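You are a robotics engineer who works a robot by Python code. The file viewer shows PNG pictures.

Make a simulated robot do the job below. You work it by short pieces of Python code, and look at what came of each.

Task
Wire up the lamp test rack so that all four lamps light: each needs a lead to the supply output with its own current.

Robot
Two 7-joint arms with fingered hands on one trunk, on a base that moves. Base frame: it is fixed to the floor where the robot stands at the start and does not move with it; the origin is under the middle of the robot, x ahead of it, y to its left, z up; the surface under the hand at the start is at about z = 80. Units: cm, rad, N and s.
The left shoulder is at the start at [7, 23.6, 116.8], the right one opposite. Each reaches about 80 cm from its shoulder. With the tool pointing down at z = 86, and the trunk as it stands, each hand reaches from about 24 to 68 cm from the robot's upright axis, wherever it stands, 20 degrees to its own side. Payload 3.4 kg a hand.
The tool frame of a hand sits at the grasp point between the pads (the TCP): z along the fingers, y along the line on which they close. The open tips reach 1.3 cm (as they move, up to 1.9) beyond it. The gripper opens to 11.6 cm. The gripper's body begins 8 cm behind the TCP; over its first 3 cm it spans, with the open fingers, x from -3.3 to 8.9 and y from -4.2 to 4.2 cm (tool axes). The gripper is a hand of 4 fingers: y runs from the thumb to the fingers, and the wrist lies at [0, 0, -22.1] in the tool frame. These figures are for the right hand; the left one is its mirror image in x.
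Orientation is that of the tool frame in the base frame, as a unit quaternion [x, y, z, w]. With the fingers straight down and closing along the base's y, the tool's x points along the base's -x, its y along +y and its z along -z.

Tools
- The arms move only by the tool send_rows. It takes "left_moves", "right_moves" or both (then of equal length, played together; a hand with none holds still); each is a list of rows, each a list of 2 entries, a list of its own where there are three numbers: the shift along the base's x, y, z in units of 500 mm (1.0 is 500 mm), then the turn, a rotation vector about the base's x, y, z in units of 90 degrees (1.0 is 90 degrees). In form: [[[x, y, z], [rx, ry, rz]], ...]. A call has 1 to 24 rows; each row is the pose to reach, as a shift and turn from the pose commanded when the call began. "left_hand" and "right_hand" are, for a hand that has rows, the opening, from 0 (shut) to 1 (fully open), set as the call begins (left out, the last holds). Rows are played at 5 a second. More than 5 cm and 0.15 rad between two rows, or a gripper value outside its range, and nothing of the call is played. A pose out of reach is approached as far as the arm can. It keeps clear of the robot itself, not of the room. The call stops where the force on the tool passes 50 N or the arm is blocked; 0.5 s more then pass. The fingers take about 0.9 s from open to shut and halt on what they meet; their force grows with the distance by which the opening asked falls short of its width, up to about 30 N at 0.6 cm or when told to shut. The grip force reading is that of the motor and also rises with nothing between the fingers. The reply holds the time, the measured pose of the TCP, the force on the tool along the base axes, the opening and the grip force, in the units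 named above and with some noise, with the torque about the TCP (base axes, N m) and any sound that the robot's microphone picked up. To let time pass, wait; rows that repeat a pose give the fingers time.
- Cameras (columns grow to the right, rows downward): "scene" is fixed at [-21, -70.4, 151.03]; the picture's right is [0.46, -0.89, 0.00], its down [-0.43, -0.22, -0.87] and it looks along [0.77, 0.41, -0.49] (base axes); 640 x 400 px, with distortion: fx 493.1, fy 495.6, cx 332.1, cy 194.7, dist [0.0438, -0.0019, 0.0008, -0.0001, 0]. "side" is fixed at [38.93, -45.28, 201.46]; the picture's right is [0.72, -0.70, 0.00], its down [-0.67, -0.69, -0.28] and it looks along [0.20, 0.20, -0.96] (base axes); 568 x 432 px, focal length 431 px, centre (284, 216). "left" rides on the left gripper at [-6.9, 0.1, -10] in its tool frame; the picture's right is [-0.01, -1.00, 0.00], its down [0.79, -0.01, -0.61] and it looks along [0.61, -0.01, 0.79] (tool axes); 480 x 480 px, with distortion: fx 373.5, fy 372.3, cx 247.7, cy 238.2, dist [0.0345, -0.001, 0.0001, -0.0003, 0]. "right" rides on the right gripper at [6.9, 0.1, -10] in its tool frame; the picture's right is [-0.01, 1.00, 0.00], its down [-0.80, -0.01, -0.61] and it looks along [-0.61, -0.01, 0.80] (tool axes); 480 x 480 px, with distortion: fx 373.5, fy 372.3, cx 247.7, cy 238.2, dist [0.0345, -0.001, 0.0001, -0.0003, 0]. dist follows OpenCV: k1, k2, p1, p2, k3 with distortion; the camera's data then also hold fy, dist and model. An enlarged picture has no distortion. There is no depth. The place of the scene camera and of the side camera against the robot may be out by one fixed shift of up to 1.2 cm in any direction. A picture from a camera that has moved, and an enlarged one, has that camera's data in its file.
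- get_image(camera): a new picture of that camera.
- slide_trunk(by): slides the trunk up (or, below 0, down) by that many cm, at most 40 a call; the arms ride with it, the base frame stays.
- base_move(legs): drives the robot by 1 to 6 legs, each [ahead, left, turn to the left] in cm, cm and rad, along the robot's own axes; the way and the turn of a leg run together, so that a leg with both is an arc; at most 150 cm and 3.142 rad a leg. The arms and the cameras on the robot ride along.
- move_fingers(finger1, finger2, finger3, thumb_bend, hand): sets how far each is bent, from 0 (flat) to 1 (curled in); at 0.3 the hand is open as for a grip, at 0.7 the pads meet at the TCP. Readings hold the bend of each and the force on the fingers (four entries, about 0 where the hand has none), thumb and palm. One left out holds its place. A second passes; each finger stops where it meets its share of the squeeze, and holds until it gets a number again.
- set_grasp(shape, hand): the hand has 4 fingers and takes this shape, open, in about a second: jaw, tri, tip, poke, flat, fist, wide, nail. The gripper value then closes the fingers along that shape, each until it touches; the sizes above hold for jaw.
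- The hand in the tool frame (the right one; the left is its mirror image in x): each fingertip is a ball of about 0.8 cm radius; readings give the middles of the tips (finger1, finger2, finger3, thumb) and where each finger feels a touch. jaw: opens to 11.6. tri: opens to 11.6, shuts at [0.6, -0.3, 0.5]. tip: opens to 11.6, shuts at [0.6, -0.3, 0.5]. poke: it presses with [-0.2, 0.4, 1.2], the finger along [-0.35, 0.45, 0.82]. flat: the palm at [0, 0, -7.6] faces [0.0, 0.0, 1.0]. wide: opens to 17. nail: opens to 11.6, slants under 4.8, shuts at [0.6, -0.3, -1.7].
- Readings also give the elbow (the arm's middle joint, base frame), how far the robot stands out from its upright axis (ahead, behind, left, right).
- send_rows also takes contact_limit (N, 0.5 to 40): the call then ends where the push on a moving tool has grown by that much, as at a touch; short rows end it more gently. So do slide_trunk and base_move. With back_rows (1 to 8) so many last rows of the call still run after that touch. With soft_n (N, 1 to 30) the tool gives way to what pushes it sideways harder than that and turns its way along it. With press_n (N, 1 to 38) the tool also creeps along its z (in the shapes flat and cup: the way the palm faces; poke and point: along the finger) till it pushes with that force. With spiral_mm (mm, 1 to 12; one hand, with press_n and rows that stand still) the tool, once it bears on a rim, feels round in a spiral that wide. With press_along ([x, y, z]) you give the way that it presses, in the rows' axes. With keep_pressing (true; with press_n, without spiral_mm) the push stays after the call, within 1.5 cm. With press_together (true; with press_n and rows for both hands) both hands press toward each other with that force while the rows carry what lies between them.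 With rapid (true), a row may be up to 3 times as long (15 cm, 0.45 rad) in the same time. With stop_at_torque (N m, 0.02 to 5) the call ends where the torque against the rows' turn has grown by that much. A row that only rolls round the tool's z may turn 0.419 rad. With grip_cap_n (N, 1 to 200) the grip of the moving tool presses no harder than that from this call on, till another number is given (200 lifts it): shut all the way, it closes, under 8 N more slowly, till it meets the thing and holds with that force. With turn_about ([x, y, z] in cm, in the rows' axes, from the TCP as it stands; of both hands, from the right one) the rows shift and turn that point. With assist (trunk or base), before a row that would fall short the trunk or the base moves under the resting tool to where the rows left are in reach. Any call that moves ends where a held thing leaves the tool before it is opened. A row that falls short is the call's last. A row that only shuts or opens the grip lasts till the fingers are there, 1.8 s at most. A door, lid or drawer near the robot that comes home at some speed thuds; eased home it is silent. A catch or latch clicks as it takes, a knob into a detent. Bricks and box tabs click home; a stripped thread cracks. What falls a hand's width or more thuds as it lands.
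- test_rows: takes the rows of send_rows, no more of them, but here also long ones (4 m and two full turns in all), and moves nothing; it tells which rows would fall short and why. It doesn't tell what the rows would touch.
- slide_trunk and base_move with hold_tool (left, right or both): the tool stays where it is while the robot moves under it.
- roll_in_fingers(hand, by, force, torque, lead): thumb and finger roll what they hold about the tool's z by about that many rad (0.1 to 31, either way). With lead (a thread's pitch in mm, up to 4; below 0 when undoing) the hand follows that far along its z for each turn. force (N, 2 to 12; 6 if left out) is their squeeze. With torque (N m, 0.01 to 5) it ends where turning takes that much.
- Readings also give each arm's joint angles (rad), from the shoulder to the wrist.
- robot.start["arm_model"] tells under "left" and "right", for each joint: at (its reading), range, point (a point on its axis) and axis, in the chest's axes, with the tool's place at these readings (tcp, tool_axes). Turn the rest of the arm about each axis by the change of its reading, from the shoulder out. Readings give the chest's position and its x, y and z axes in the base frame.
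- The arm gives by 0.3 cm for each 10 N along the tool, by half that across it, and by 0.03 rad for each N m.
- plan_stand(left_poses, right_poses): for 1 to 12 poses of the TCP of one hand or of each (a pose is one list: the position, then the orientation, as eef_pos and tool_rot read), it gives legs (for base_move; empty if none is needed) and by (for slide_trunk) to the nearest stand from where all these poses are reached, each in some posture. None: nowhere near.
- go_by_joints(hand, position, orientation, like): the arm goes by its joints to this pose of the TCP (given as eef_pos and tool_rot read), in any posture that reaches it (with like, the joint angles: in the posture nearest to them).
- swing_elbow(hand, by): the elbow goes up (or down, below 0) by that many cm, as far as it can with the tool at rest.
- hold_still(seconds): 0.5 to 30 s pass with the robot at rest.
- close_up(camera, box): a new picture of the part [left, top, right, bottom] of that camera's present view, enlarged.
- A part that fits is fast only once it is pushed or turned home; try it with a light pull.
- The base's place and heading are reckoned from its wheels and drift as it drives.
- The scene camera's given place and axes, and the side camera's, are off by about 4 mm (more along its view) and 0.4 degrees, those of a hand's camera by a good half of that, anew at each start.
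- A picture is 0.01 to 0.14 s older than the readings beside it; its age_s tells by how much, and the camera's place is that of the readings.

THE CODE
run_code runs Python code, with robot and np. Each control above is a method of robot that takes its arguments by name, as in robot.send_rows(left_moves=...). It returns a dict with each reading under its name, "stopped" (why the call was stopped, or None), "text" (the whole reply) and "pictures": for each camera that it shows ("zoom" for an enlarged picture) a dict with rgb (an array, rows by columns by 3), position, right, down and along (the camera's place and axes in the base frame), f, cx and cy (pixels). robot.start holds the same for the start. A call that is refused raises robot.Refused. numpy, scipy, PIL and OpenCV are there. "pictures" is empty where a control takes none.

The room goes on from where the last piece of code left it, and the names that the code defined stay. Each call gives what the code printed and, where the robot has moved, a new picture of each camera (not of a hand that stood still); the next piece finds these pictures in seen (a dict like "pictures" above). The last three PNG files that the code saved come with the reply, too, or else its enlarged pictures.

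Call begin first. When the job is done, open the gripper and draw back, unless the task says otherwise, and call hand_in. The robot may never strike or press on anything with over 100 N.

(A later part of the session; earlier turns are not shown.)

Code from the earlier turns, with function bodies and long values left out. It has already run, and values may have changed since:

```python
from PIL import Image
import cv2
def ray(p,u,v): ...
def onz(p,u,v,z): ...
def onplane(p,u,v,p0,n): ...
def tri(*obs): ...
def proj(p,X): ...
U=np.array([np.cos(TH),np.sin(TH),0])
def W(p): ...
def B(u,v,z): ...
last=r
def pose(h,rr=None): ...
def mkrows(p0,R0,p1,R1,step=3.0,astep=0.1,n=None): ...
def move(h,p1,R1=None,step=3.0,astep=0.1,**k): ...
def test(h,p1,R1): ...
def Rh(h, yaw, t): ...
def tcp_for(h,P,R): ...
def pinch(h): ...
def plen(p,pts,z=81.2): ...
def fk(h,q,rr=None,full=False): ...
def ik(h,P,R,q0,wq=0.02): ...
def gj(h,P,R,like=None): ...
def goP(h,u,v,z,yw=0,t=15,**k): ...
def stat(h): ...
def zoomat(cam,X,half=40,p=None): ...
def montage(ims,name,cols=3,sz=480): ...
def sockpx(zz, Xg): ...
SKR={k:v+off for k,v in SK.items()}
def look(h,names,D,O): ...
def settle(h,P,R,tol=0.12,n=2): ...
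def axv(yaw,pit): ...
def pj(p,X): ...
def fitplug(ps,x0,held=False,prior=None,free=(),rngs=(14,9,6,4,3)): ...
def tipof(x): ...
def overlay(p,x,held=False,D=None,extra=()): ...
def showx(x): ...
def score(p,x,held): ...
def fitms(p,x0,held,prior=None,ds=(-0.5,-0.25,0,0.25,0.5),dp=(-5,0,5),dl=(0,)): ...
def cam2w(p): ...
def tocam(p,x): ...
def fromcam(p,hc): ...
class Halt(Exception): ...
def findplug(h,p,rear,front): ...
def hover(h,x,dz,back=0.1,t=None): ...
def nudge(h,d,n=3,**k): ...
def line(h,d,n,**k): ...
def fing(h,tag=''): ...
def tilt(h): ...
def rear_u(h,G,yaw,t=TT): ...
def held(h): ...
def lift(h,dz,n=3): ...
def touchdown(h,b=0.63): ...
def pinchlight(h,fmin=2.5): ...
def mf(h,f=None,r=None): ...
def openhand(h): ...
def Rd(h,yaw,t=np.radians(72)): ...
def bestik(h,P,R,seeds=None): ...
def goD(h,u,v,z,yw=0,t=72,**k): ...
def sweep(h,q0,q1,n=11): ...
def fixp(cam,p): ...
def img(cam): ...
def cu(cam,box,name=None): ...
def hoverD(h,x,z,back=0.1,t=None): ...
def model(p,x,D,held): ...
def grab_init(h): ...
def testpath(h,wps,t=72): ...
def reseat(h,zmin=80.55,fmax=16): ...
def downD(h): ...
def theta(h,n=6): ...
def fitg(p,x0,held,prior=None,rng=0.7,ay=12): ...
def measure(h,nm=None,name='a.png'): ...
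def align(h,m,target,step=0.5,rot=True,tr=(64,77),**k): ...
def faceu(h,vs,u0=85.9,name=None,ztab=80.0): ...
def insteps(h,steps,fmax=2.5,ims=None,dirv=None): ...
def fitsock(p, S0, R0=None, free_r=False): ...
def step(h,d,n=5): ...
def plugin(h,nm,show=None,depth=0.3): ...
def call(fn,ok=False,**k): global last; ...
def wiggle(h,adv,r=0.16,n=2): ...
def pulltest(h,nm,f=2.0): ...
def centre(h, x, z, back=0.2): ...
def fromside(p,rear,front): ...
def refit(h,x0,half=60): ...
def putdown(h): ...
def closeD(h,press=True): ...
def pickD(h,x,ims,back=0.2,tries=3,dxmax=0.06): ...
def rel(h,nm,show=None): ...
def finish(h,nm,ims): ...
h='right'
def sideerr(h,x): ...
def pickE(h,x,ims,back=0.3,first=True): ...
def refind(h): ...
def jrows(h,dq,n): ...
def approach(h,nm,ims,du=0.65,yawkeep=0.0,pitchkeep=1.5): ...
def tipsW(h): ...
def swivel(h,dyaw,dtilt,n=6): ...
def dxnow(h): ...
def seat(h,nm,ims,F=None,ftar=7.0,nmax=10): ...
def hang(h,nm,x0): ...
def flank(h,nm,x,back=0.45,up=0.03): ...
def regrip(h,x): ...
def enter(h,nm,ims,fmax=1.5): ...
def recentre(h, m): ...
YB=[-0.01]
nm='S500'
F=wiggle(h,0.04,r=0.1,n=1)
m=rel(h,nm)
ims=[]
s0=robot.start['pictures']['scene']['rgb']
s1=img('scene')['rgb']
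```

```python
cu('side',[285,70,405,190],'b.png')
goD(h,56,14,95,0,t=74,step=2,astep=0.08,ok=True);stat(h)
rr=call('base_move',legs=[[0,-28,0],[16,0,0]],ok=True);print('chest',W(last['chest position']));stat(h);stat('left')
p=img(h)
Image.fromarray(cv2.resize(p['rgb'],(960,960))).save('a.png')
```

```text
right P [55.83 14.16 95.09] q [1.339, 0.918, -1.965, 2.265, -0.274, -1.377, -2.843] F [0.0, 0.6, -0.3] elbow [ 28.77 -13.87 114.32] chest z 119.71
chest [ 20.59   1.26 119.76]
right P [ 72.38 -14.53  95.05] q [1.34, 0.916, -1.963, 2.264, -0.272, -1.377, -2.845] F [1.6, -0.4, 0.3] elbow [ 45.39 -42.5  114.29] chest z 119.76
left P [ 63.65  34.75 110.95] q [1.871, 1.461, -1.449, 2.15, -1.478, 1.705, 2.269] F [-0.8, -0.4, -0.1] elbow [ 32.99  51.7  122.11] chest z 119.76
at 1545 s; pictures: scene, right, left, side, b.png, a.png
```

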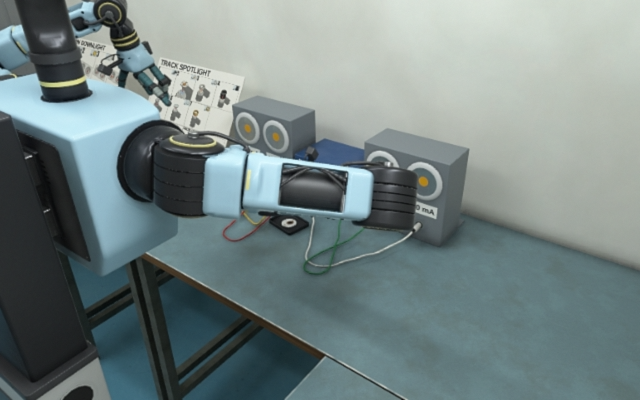

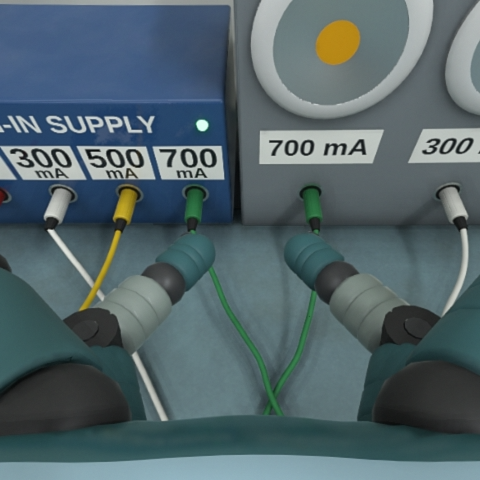

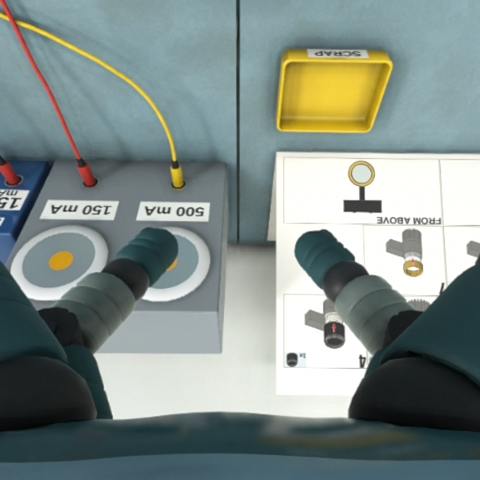

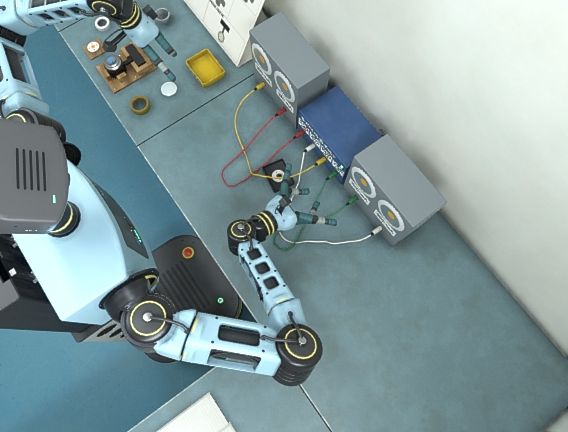

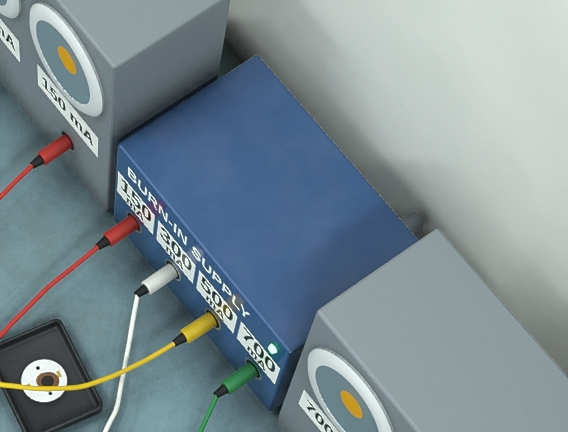

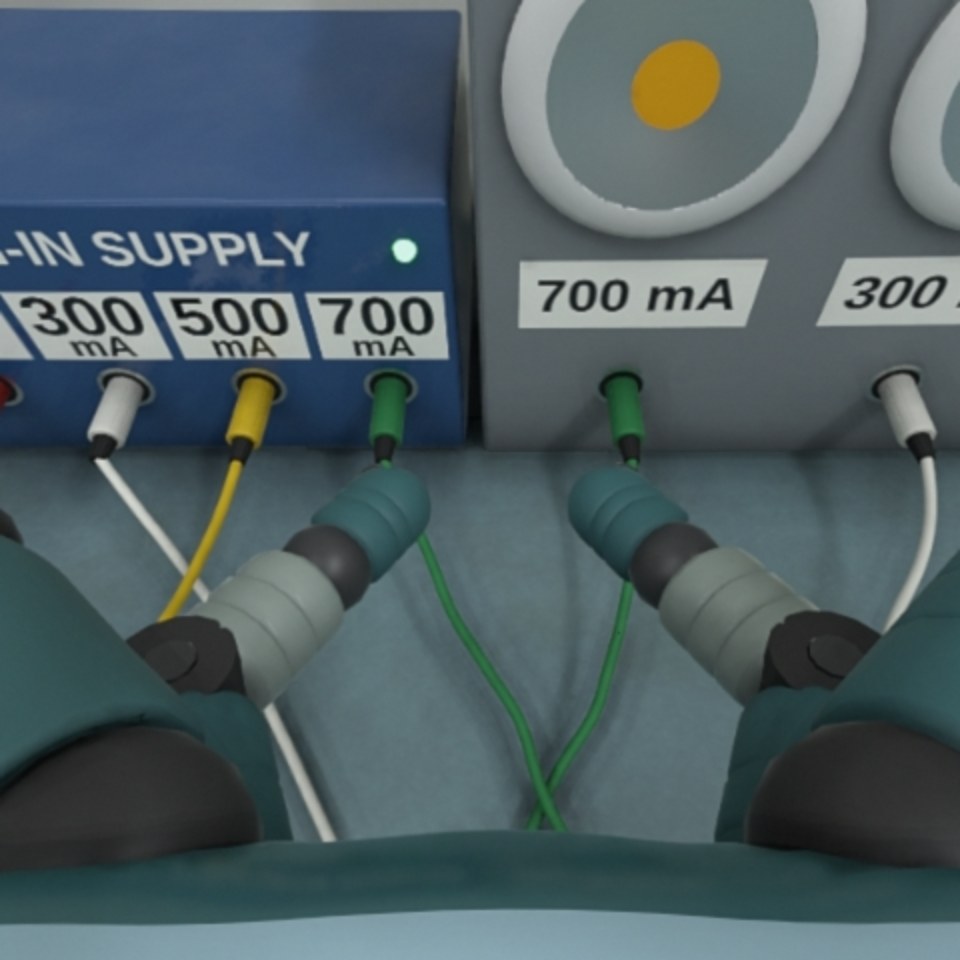

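```python
nm='R700';p=img(h)
for k,q in dict(R700=(622/2,386/2),S700=(391/2,386/2),R300=(897/2,384/2),S300=(129/2,386/2)).items():
    S=onplane(p,*q,B(86,0,0),U);print(k,W(S));SKR[k]=B(86,W(S)[1],84.28)
def visit(h,nm,ims):
    v=W(SKR[nm])[1]
    goD(h,79.5,v,88,0,t=73,step=1.2,astep=0.06,ok=True)
    goD(h,80.8,v,86.4,0,t=73,step=0.8,ok=True);call('hold_still',seconds=0.5)
    r=plugin(h,nm,None,depth=0.8);SKR[nm]=r['S'].copy()
    r=plugin(h,nm,ims,depth=0.8);return r
ims=[]
r=visit(h,nm,ims);stat(h)
x,im=flank(h,nm,r['x'],back=2.15,up=0.12);ims+=[im,img(h)['rgb']]
montage(ims,'a.png',cols=2)
```

```text
R700 [ 86.   -19.45  83.81]
S700 [86.   -9.83 83.89]
R300 [ 86.   -30.68  83.8 ]
S300 [86.    1.   83.93]
plug C [ 84.23 -19.39  84.07] yaw 0.9 pitch 4.3 score 2.9 S [ 85.76 -19.37  84.17] rel [-0.76 -0.01 -0.07] gap -0.04
plug C [ 84.24 -19.4   84.06] yaw 0.9 pitch 4.4 score 2.9 S [ 85.75 -19.37  84.17] rel [-0.77 -0.01 -0.06] gap -0.04
right P [ 80.86 -19.54  86.39] q [1.239, 0.831, -1.976, 1.78, -0.386, -1.042, -2.653] F [-0.3, 0.0, 0.4] elbow [ 46.16 -40.6  112.19] chest z 119.83
C [ 84.26 -19.4   84.04] yaw 0.9 pitch 4.5 score 2.9 k 0.999 tip-S [0.77 0.01 0.07] C-P [ 3.43  0.09 -2.09]
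  step [ 1.28  0.05 -2.14] F [ 0.29 -0.19 -0.58] ff [0.0, 0.0] dx nan []
C [ 84.23 -19.34  84.19] yaw 0.8 pitch 3.9 score 2.8 k 1.002 tip-S [0.78 0.   0.05] C-P [2.04 0.07 0.06]
  step [-0.1   0.04  0.04] F [-0.    0.59 -0.31] ff [0.1, 0.0] dx nan []
C [ 84.27 -19.3   84.17] yaw 0.8 pitch 4.2 score 2.8 k 1.002 tip-S [0.78 0.   0.05] C-P [ 2.13 -0.03 -0.02]
  step [-0.01 -0.05 -0.04] F [ 0.08 -0.07  0.01] ff [0.0, 0.0] dx nan []
C [ 84.11 -19.47  84.24] yaw 0.8 pitch 3.8 score 2.8 k 1.004 tip-S [0.77 0.   0.05] C-P [2.18 0.05 0.07]
at 1552 s; pictures: scene, right, side, a.png
```

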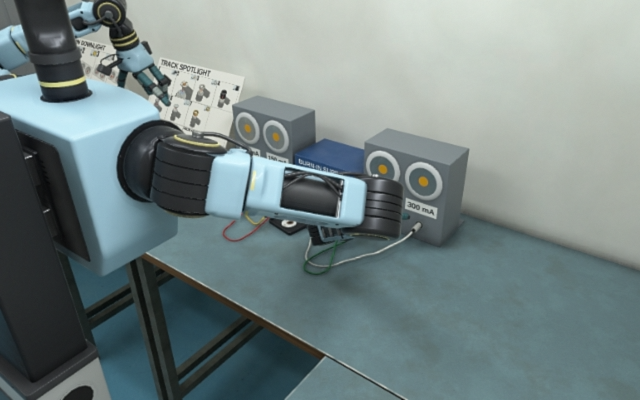

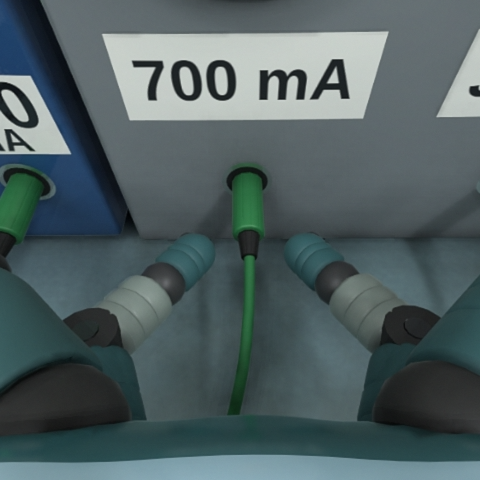

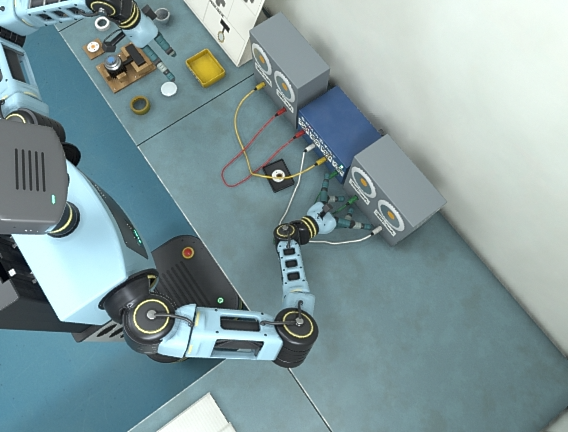

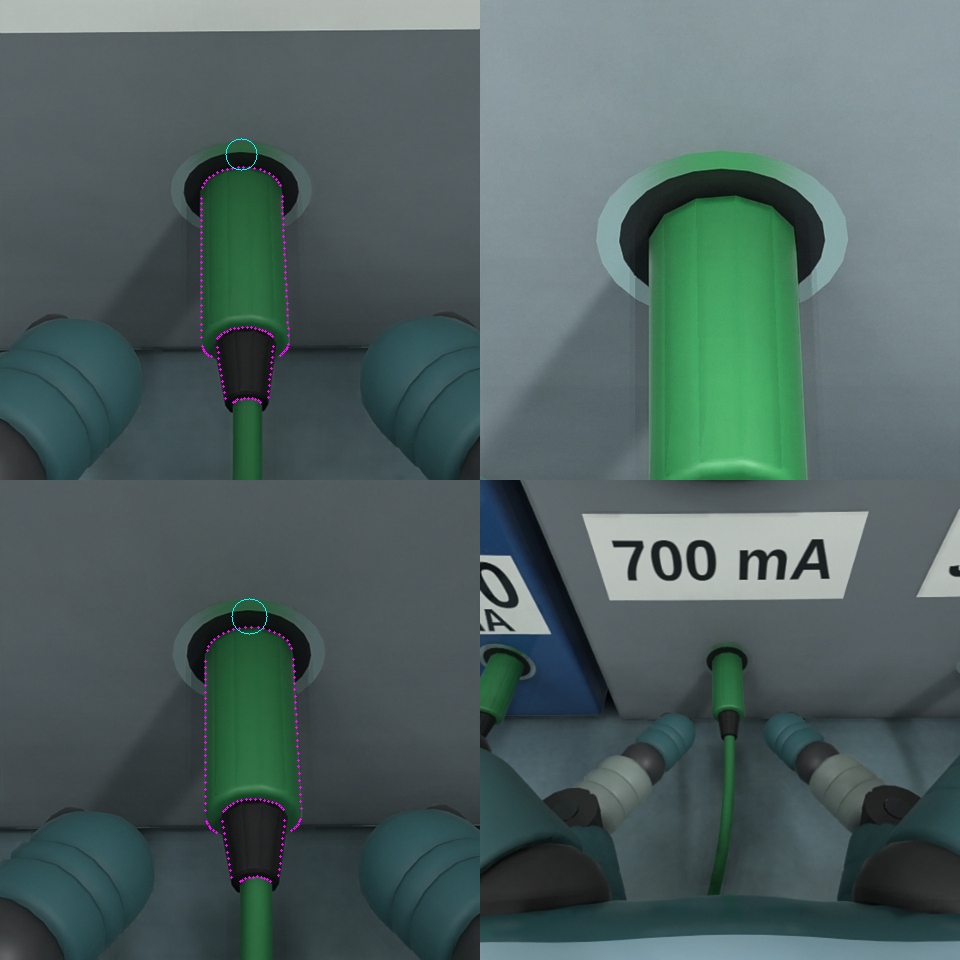

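```python
def shove(h,nm,x,fmax=13,n=14):
    mf(h,0.665);mf(h,0.70);fing(h)
    for i in range(n):
        F=step(h,[0.1,0,0])
        if i%2==1 or F[0]<-fmax: x,C,Pc,im=hang(h,nm,x)
        if F[0]<-fmax or np.hypot(F[1],F[2])>4: break
    x,C,Pc,im=hang(h,nm,x);return x,im,F
ims=[]
x,im,F=shove(h,nm,x);ims+=[im,img(h)['rgb']]
montage(ims,'a.png',cols=2)
```

```text
P [ 81.89 -19.47  84.32] F [-0.79 -0.14 -0.2 ] ff [0.0, 5.8, 6.0, 0.0] tips [[1.88, 9.21, -1.06], [-1.89, 0.88, 0.5], [-1.94, -1.04, 0.61], [1.89, -9.16, -1.09]] touch [None, [-1.82, 0.3, 0.76], [-1.75, -0.38, 0.53], None]
  step [0.1 0.  0. ] F [-2.67  0.19  0.16] ff [6.3, 6.6] dx -0.21 []
  step [0.1 0.  0. ] F [-4.24 -0.19  0.12] ff [4.4, 4.6] dx -0.19 []
C [ 84.73 -19.41  83.81] yaw -0.6 pitch 19.2 score 2.7 k 0.991 tip-S [ 1.13 -0.01  0.4 ] C-P [ 2.55  0.01 -0.21]
  step [0.1 0.  0. ] F [-3.05 -0.16 -0.11] ff [4.8, 5.0] dx -0.15 []
  step [0.1 0.  0. ] F [-4.23 -0.18 -0.2 ] ff [5.4, 5.3] dx -0.13 []
C [ 84.89 -19.38  83.66] yaw -2.0 pitch 20.7 score 2.6 k 0.980 tip-S [ 1.12 -0.03  0.43] C-P [ 2.56 -0.03 -0.25]
  step [0.1 0.  0. ] F [-6.42 -0.14 -0.12] ff [7.8, 5.7] dx -0.22 []
  step [0.1 0.  0. ] F [-4.97 -0.29 -0.01] ff [6.9, 6.3] dx -0.19 []
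C [ 84.92 -19.24  83.82] yaw -2.5 pitch 26.5 score 2.1 k 1.002 tip-S [ 1.26 -0.04  0.64] C-P [ 2.55  0.02 -0.27]
  step [0.1 0.  0. ] F [-9.02  0.69  0.27] ff [8.6, 7.8] dx -0.18 []
  step [0.1 0.  0. ] F [-9.05 -0.82  0.32] ff [6.3, 5.7] dx -0.23 []
C [ 84.61 -19.44  84.  ] yaw -1.0 pitch 13.7 score 2.7 k 0.997 tip-S [ 1.13 -0.01  0.28] C-P [ 2.13  0.05 -0.08]
  step [0.1 0.  0. ] F [-13.48  -0.51   0.23] ff [12.8, 8.8] dx -0.17 []
C [ 84.68 -19.49  83.91] yaw 0.1 pitch 14.3 score 2.6 k 0.996 tip-S [1.13 0.01 0.29] C-P [ 2.33 -0.04 -0.13]
C [ 84.66 -19.49  83.92] yaw 0.1 pitch 14.1 score 2.6 k 0.997 tip-S [1.13 0.   0.28] C-P [ 2.33 -0.05 -0.12]
at 1566 s; pictures: scene, right, side, a.png
```

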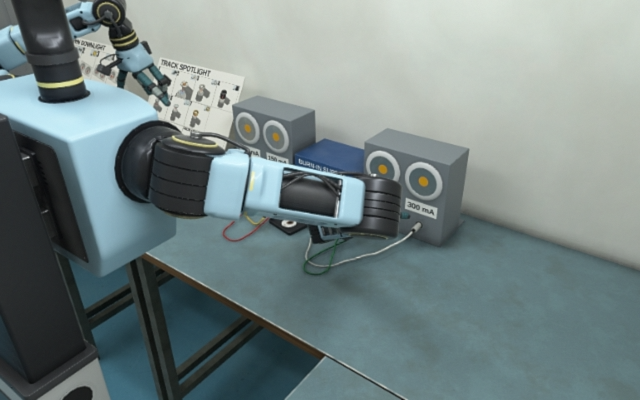

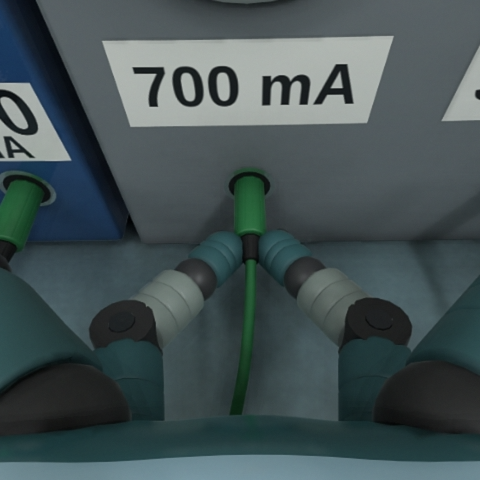

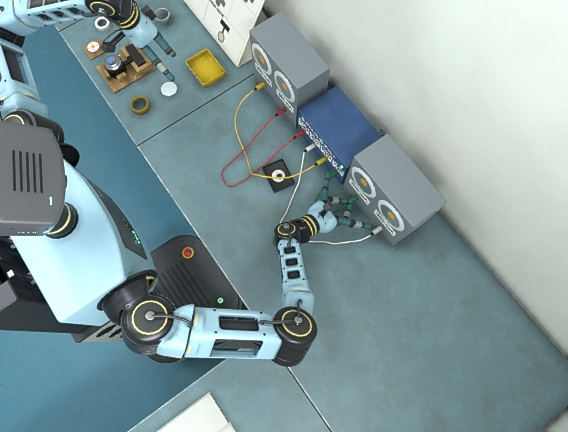

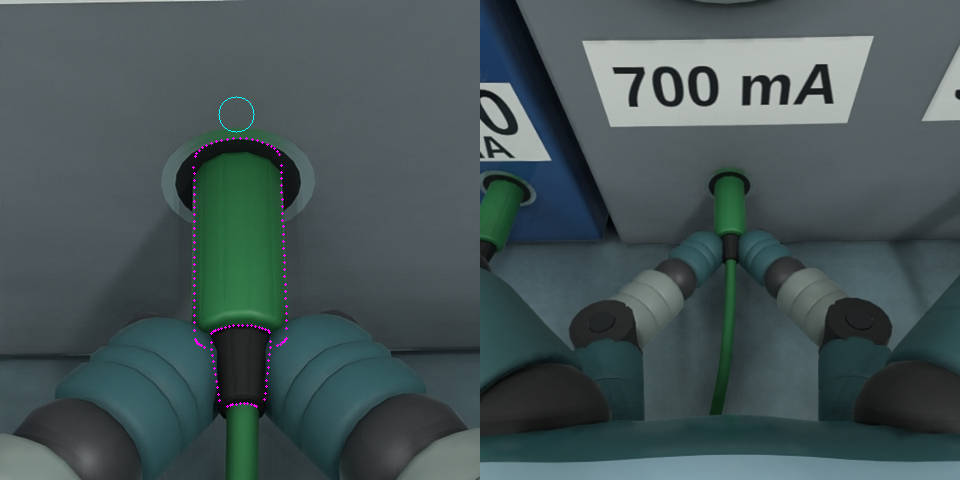

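```python
def unload(h):
    for i in range(8):
        F=step(h,[-0.15,0,0])
        if F[0]>-2: break
    mf(h,0.61)
    line(h,B(-1.2,0,2.1),4,ok=True);call('hold_still',seconds=1)
F=wiggle(h,0.0,r=0.08,n=1)
unload(h);ims=[]
r=plugin(h,nm,ims,depth=0.8)
nm='S700'
r=visit(h,nm,ims);stat(h)
x,im=flank(h,nm,r['x'],back=2.1,up=0.18)
montage(ims,'a.png',cols=2)
```

```text
wiggle 0.00 F [-13.63  -0.44   0.28] ff [12.7, 8.8] dx -0.20
  step [-0.15  0.    0.  ] F [-11.06   0.08   0.41] ff [10.7, 8.6] dx -0.17 []
  step [-0.15  0.    0.  ] F [-8.9  -0.58  0.3 ] ff [10.2, 7.4] dx -0.21 []
  step [-0.15  0.    0.  ] F [-6.71 -0.66  0.18] ff [8.9, 6.0] dx -0.27 []
  step [-0.15  0.    0.  ] F [-2.83  0.42  0.34] ff [6.4, 5.7] dx -0.19 []
  step [-0.15  0.    0.  ] F [0.1  1.15 0.01] ff [2.8, 4.0] dx -0.21 []
plug C [ 84.3  -19.49  84.03] yaw 0.6 pitch 3.3 score 2.7 S [ 85.67 -19.47  84.2 ] rel [-0.92 -0.01  0.05] gap -0.09
plug C [83.98 -9.95 84.49] yaw 0.1 pitch 2.0 score 3.0 S [85.74 -9.95 84.29] rel [-0.53  0.   -0.28] gap -0.01
plug C [83.98 -9.96 84.49] yaw 0.1 pitch 1.9 score 3.0 S [85.73 -9.95 84.29] rel [-0.53  0.   -0.28] gap -0.01
right P [80.78 -9.94 86.34] q [1.206, 0.559, -1.927, 1.693, -0.265, -1.199, -2.735] F [0.2, 0.0, -0.5] elbow [ 50.11 -34.61 110.25] chest z 119.76
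C [83.99 -9.96 84.48] yaw 0.1 pitch 2.1 score 3.0 k 1.018 tip-S [ 0.78 -0.01  0.02] C-P [ 3.37 -0.09 -1.98]
  step [ 1.27 -0.09 -1.88] F [ 0.25 -0.07 -0.34] ff [0.1, 0.0] dx nan []
C [ 84.02 -10.04  84.5 ] yaw 0.2 pitch 1.9 score 3.1 k 1.018 tip-S [ 0.77 -0.01  0.03] C-P [ 1.99 -0.04 -0.06]
  step [-0.11 -0.05  0.06] F [0.   0.19 0.12] ff [0.0, 0.0] dx nan []
C [ 83.97 -10.    84.5 ] yaw 0.2 pitch 2.0 score 3.1 k 1.019 tip-S [ 0.78 -0.01  0.02] C-P [ 2.06 -0.01 -0.1 ]
at 1584 s; pictures: scene, right, side, a.png
```

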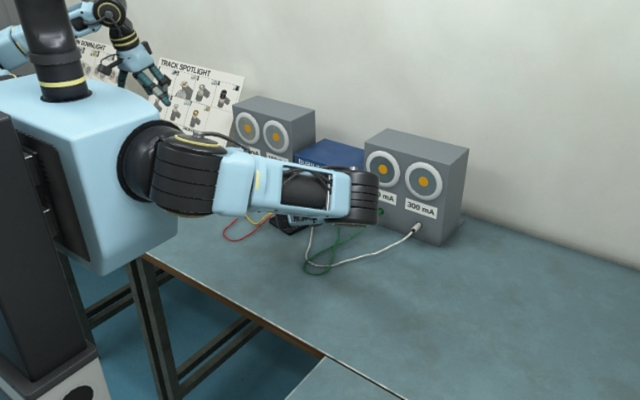

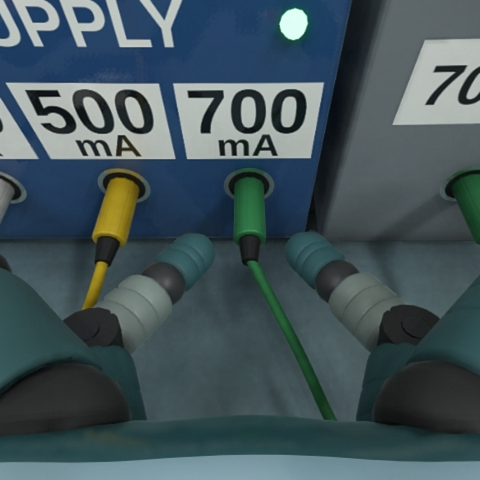

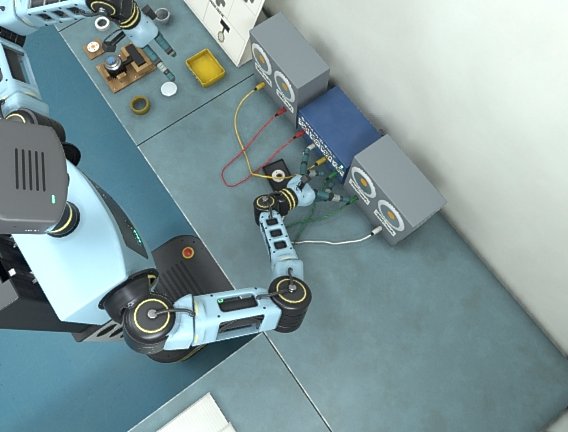

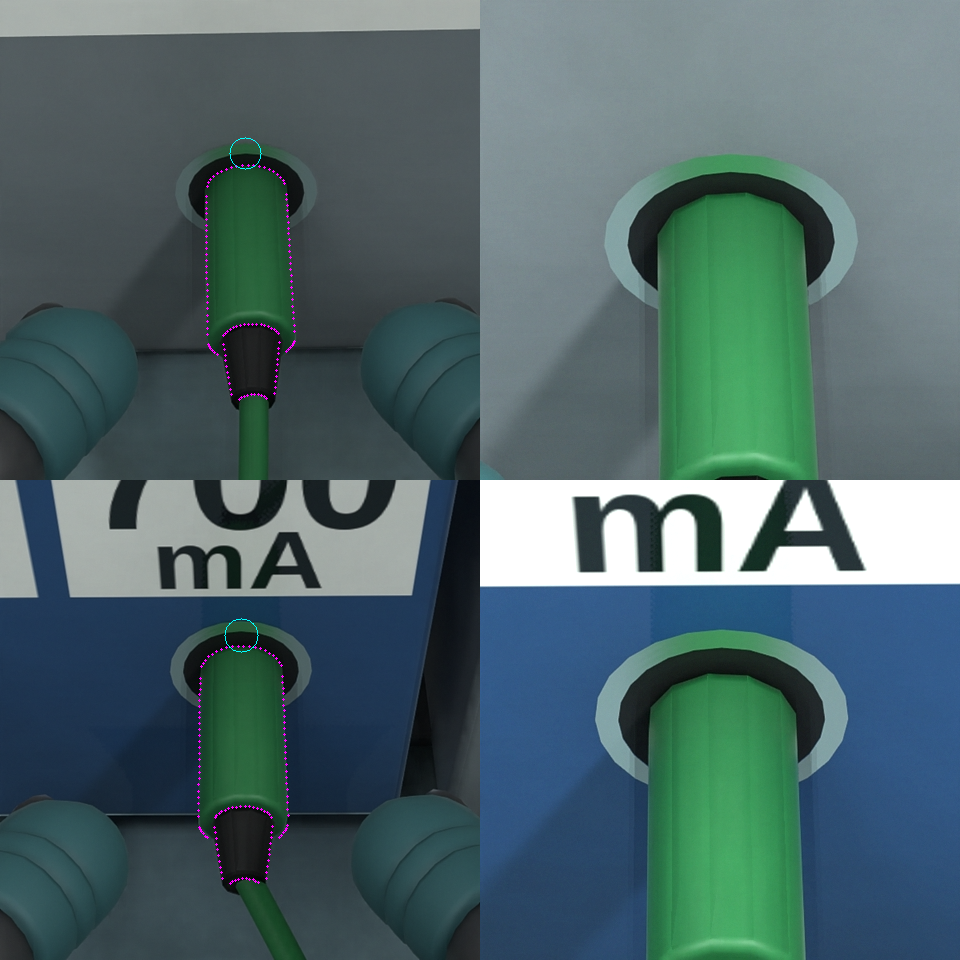

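```python
def shove(h,nm,fmax=13,n=16):
    mf(h,0.665);mf(h,0.70);fing(h)
    for i in range(n):
        F=step(h,[0.1,0,0])
        if F[0]<-fmax or np.hypot(F[1],F[2])>4: break
    im=np.clip(zoomat(h,SKR[nm]-U*1.5,70)['rgb']*1.3,0,255).astype(np.uint8)
    if F[0]<-fmax: F=wiggle(h,0.0,r=0.08,n=1)
    return im,F
ims=[]
im,F=shove(h,nm);ims.append(im)
ims.append(cu('side',[345,155,410,235])['rgb'])
unload(h)
r=plugin(h,nm,ims,depth=0.85)
montage(ims,'a.png',cols=2)
goD(h,73,-15,96,0,t=74,step=1.5,astep=0.08,ok=True);call('hold_still',seconds=2)
```

```text
P [82.13 -9.97 84.53] F [-0.29  0.1   0.11] ff [0.0, 5.9, 6.5, 0.1] tips [[1.88, 9.21, -1.06], [-1.83, 0.83, 0.52], [-1.92, -0.91, 0.5], [1.89, -9.16, -1.09]] touch [None, [-1.98, 0.38, 0.51], [-1.84, -0.4, 0.61], None]
  step [0.1 0.  0. ] F [-0.91  0.4  -0.07] ff [6.6, 7.3] dx 0.02 []
  step [0.1 0.  0. ] F [-3.4   0.17  0.04] ff [5.0, 5.6] dx -0.02 []
  step [0.1 0.  0. ] F [-4.52 -0.03  0.42] ff [5.7, 5.2] dx 0.07 []
  step [0.1 0.  0. ] F [-6.46 -0.81  0.22] ff [7.3, 6.1] dx -0.04 []
  step [0.1 0.  0. ] F [-7.44  0.42  0.04] ff [5.7, 9.1] dx -0.02 []
  step [0.1 0.  0. ] F [-7.23 -0.17  0.48] ff [3.6, 9.3] dx -0.03 []
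  step [0.1 0.  0. ] F [-8.65  3.35  1.18] ff [5.3, 11.3] dx -0.03 []
  step [0.1 0.  0. ] F [-10.81  -0.94   0.45] ff [12.1, 5.6] dx -0.07 []
  step [0.1 0.  0. ] F [-12.22  -0.85   1.94] ff [9.9, 9.1] dx -0.09 []
  step [0.1 0.  0. ] F [-13.49  -1.35   2.05] ff [12.7, 9.7] dx -0.08 []
  wiggle 0.00 F [-13.89   2.     2.1 ] ff [9.7, 12.8] dx -0.10
  step [-0.15  0.    0.  ] F [-12.8    2.44   1.56] ff [8.7, 12.4] dx -0.07 []
  step [-0.15  0.    0.  ] F [-9.23  1.88  2.02] ff [7.6, 10.0] dx -0.08 []
  step [-0.15  0.    0.  ] F [-6.89  2.19  1.32] ff [6.5, 9.8] dx -0.11 []
  step [-0.15  0.    0.  ] F [-4.48  2.17  1.92] ff [5.5, 8.8] dx -0.13 []
  step [-0.15  0.    0.  ] F [-0.53 -1.36  0.81] ff [5.9, 3.9] dx -0.06 []
plug C [84.23 -9.97 84.42] yaw -2.0 pitch 2.7 score 3.0 S [ 85.9  -10.03  84.28] rel [-0.61  0.02 -0.24] gap -0.05
at 1615 s; pictures: scene, right, side, a.png
```

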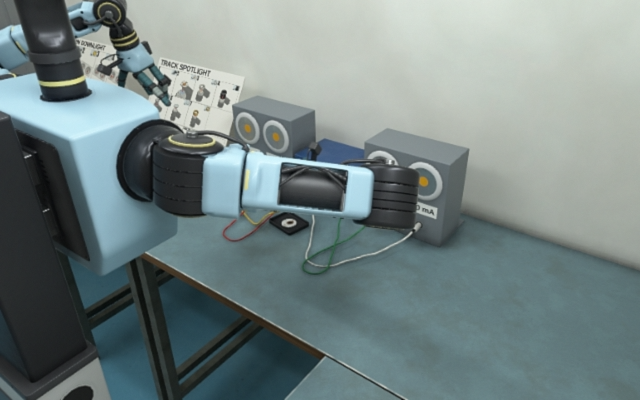

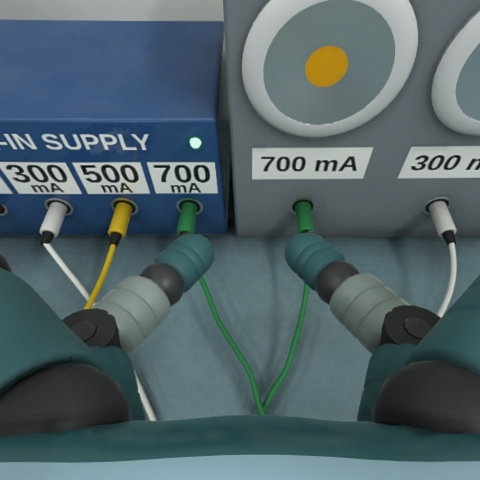

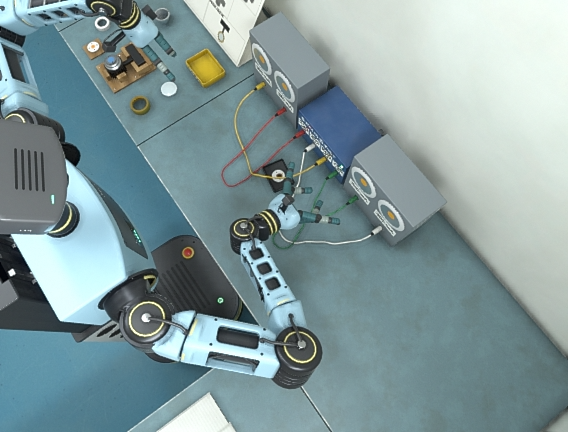

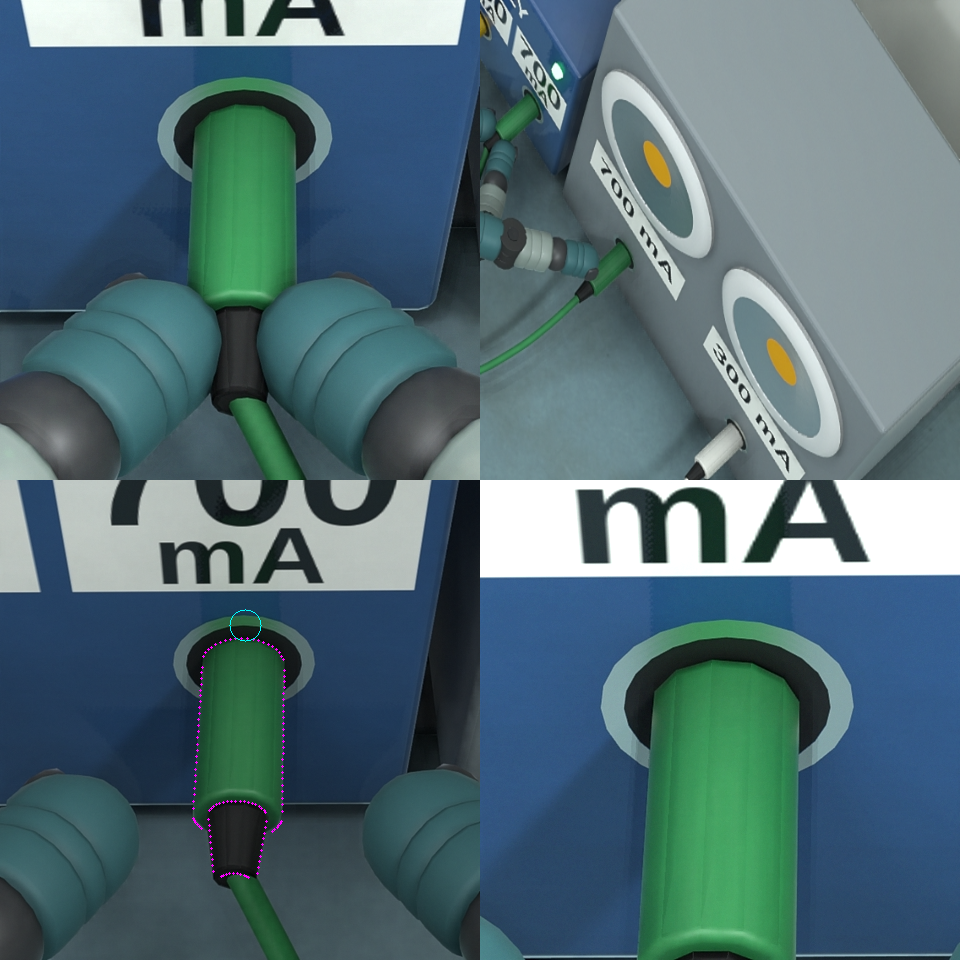

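```python
def home(h,nm,ims):
    print('=====',nm);r0=visit(h,nm,None)
    if abs(r0['gap'])>0.25: raise Halt('odd gap')
    x,im=flank(h,nm,r0['x'],back=2.1,up=0.16)
    mf(h,0.665);mf(h,0.70);fing(h)
    for i in range(16):
        F=step(h,[0.1,0,0])
        if F[0]<-12 or np.hypot(F[1],F[2])>4: break
    ims.append(np.clip(zoomat(h,SKR[nm]-U*1.5,70)['rgb']*1.2,0,255).astype(np.uint8))
    if F[0]<-12: F=wiggle(h,0.0,r=0.07,n=1)
    unload(h);t=[]
    r=plugin(h,nm,t,depth=0.85);ims.append(t[1]);print(nm,'gap %.2f -> %.2f'%(r0['gap'],r['gap']))
    line(h,B(-1.3,0,1.6),3,ok=True)
for k in ('R300','S300'): SKR[k]=B(85.8,W(SKR[k])[1],84.25)
ims=[]
home(h,'R300',ims);stat(h)
home(h,'S300',ims);stat(h)
montage(ims,'a.png',cols=2)
```

```text
===== R300
plug C [ 83.91 -30.36  84.44] yaw 0.0 pitch 1.2 score 4.7 S [ 85.72 -30.35  84.14] rel [-0.48  0.01 -0.35] gap -0.02
plug C [ 83.9  -30.36  84.45] yaw 0.0 pitch 1.0 score 4.6 S [ 85.72 -30.35  84.13] rel [-0.46  0.   -0.35] gap -0.01
C [ 83.92 -30.36  84.42] yaw -0.0 pitch 1.2 score 4.7 k 1.023 tip-S [ 0.79 -0.    0.02] C-P [ 3.32  0.28 -2.06]
  step [ 1.22  0.28 -1.95] F [ 0.5  -0.1  -0.44] ff [0.0, 0.1] dx nan []
C [ 83.75 -30.41  84.64] yaw 0.0 pitch 0.9 score 4.5 k 1.024 tip-S [ 0.79 -0.    0.02] C-P [ 2.07  0.05 -0.11]
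 P [ 81.96 -30.37  84.43] F [-0.97  0.52 -0.05] ff [0.0, 5.9, 6.5, 0.1] tips [[1.88, 9.21, -1.06], [-1.94, 0.87, 0.59], [-1.89, -0.85, 0.55], [1.89, -9.16, -1.09]] touch [None, [-1.9, 0.41, 0.69], [-1.94, -0.25, 0.71], None]
  step [0.1 0.  0. ] F [-4.27  0.18  0.44] ff [6.6, 7.3] dx -0.02 []
  step [0.1 0.  0. ] F [-4.14  0.35  0.84] ff [4.9, 5.1] dx -0.04 []
  step [0.1 0.  0. ] F [-5.33  0.2   1.5 ] ff [6.0, 6.9] dx 0.02 []
  step [0.1 0.  0. ] F [-5.98 -0.06  0.5 ] ff [6.4, 5.8] dx 0.06 []
  step [0.1 0.  0. ] F [-7.18 -0.42  1.05] ff [7.2, 6.6] dx -0.03 []
  step [0.1 0.  0. ] F [-8.04 -0.62  1.59] ff [7.2, 7.4] dx 0.00 []
  step [0.1 0.  0. ] F [-10.39   0.03   1.01] ff [8.2, 8.8] dx -0.07 []
  step [0.1 0.  0. ] F [-11.69   0.1    0.46] ff [10.6, 7.4] dx -0.07 []
  step [0.1 0.  0. ] F [-12.45  -1.23   1.84] ff [12.0, 7.5] dx -0.06 []
  wiggle 0.00 F [-13.61  -1.52   2.18] ff [12.7, 8.3] dx -0.10
  step [-0.15  0.    0.  ] F [-11.46  -0.56   2.48] ff [11.0, 7.9] dx -0.03 []
  step [-0.15  0.    0.  ] F [-9.74 -1.03  1.71] ff [10.7, 6.7] dx -0.01 []
  step [-0.15  0.    0.  ] F [-5.65 -0.84  1.84] ff [8.5, 5.5] dx -0.04 []
  step [-0.15  0.    0.  ] F [-3.47 -0.61  1.56] ff [7.0, 5.1] dx -0.04 []
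  step [-0.15  0.    0.  ] F [-0.41 -0.14  0.65] ff [5.4, 4.7] dx 0.01 []
plug C [ 84.05 -30.35  84.5 ] yaw -0.7 pitch 3.6 score 4.6 S [ 85.83 -30.37  84.3 ] rel [-0.5   0.   -0.34] gap -0.03
R300 gap -0.01 -> -0.03
right P [ 79.86 -30.43  88.13] q [1.29, 1.152, -1.995, 1.836, -0.525, -0.794, -2.571] F [0.1, -0.1, 0.3] elbow [ 40.05 -46.36 114.77] chest z 119.74
===== S300
plug C [84.13  0.84 84.59] yaw 0.4 pitch 0.9 score 4.5 S [85.87  0.85 84.35] rel [-0.55 -0.01 -0.28] gap -0.04
plug C [84.12  0.84 84.6 ] yaw 0.5 pitch 0.8 score 4.5 S [85.87  0.85 84.35] rel [-0.54 -0.01 -0.28] gap -0.04
C [84.12  0.84 84.61] yaw 0.4 pitch 0.9 score 4.5 k 1.021 tip-S [0.82 0.01 0.01] C-P [ 3.6  -0.32 -1.99]
  step [ 1.5  -0.34 -1.86] F [ 0.08  0.17 -0.1 ] ff [0.0, 0.1] dx nan []
C [84.07  0.83 84.47] yaw 0.4 pitch 0.5 score 4.4 k 1.022 tip-S [0.81 0.01 0.01] C-P [ 2.13  0.07 -0.13]
 P [82.05  0.78 84.59] F [-0.59  0.45  0.11] ff [0.0, 5.5, 5.3, 0.0] tips [[1.88, 9.21, -1.06], [-1.86, 0.92, 0.66], [-1.89, -0.98, 0.55], [1.89, -9.16, -1.09]] touch [None, [-1.93, 0.33, 0.63], [-1.94, -0.46, 0.73], None]
  step [0.1 0.  0. ] F [-1.41 -0.64  0.05] ff [6.2, 6.0] dx 0.00 []
  step [0.1 0.  0. ] F [-2.98 -0.32  0.22] ff [6.6, 6.3] dx -0.01 []
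  step [0.1 0.  0. ] F [-5.03  0.18  0.  ] ff [5.5, 5.1] dx 0.01 []
  step [0.1 0.  0. ] F [-5.08 -0.26  1.02] ff [5.8, 5.7] dx -0.05 []
  step [0.1 0.  0. ] F [-5.62 -0.87  0.47] ff [6.5, 5.3] dx -0.01 []
  step [0.1 0.  0. ] F [-8.55 -0.88  1.51] ff [8.8, 6.8] dx -0.04 []
  step [0.1 0.  0. ] F [-10.6   -0.44   1.48] ff [9.9, 7.7] dx -0.04 []
  step [0.1 0.  0. ] F [-10.28  -1.8    1.15] ff [9.6, 6.6] dx -0.02 []
  step [0.1 0.  0. ] F [-12.86  -2.2    2.15] ff [14.4, 7.4] dx -0.07 []
  wiggle 0.00 F [-14.28  -3.89   3.14] ff [15.5, 6.7] dx -0.07
  step [-0.15  0.    0.  ] F [-11.24  -2.63   2.2 ] ff [12.8, 6.5] dx -0.01 []
  step [-0.15  0.    0.  ] F [-11.4   -2.18   2.3 ] ff [12.7, 6.4] dx -0.06 []
  step [-0.15  0.    0.  ] F [-7.88 -1.61  0.83] ff [10.4, 5.7] dx -0.08 []
  step [-0.15  0.    0.  ] F [-4.83 -1.36  1.75] ff [8.8, 5.2] dx -0.05 []
  step [-0.15  0.    0.  ] F [-1.06 -0.67  1.17] ff [1.1, 2.2] dx -0.01 []
plug C [84.19  0.66 84.4 ] yaw 2.6 pitch 3.4 score 4.5 S [85.89  0.74 84.26] rel [-0.58 -0.02 -0.27] gap -0.05
S300 gap -0.04 -> -0.05
right P [79.77  0.85 88.15] q [1.183, 0.253, -1.869, 1.557, -0.169, -1.342, -2.808] F [-0.7, 0.5, 0.2] elbow [ 51.88 -26.59 108.79] chest z 119.87
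at 1686 s; pictures: scene, right, side, a.png
```

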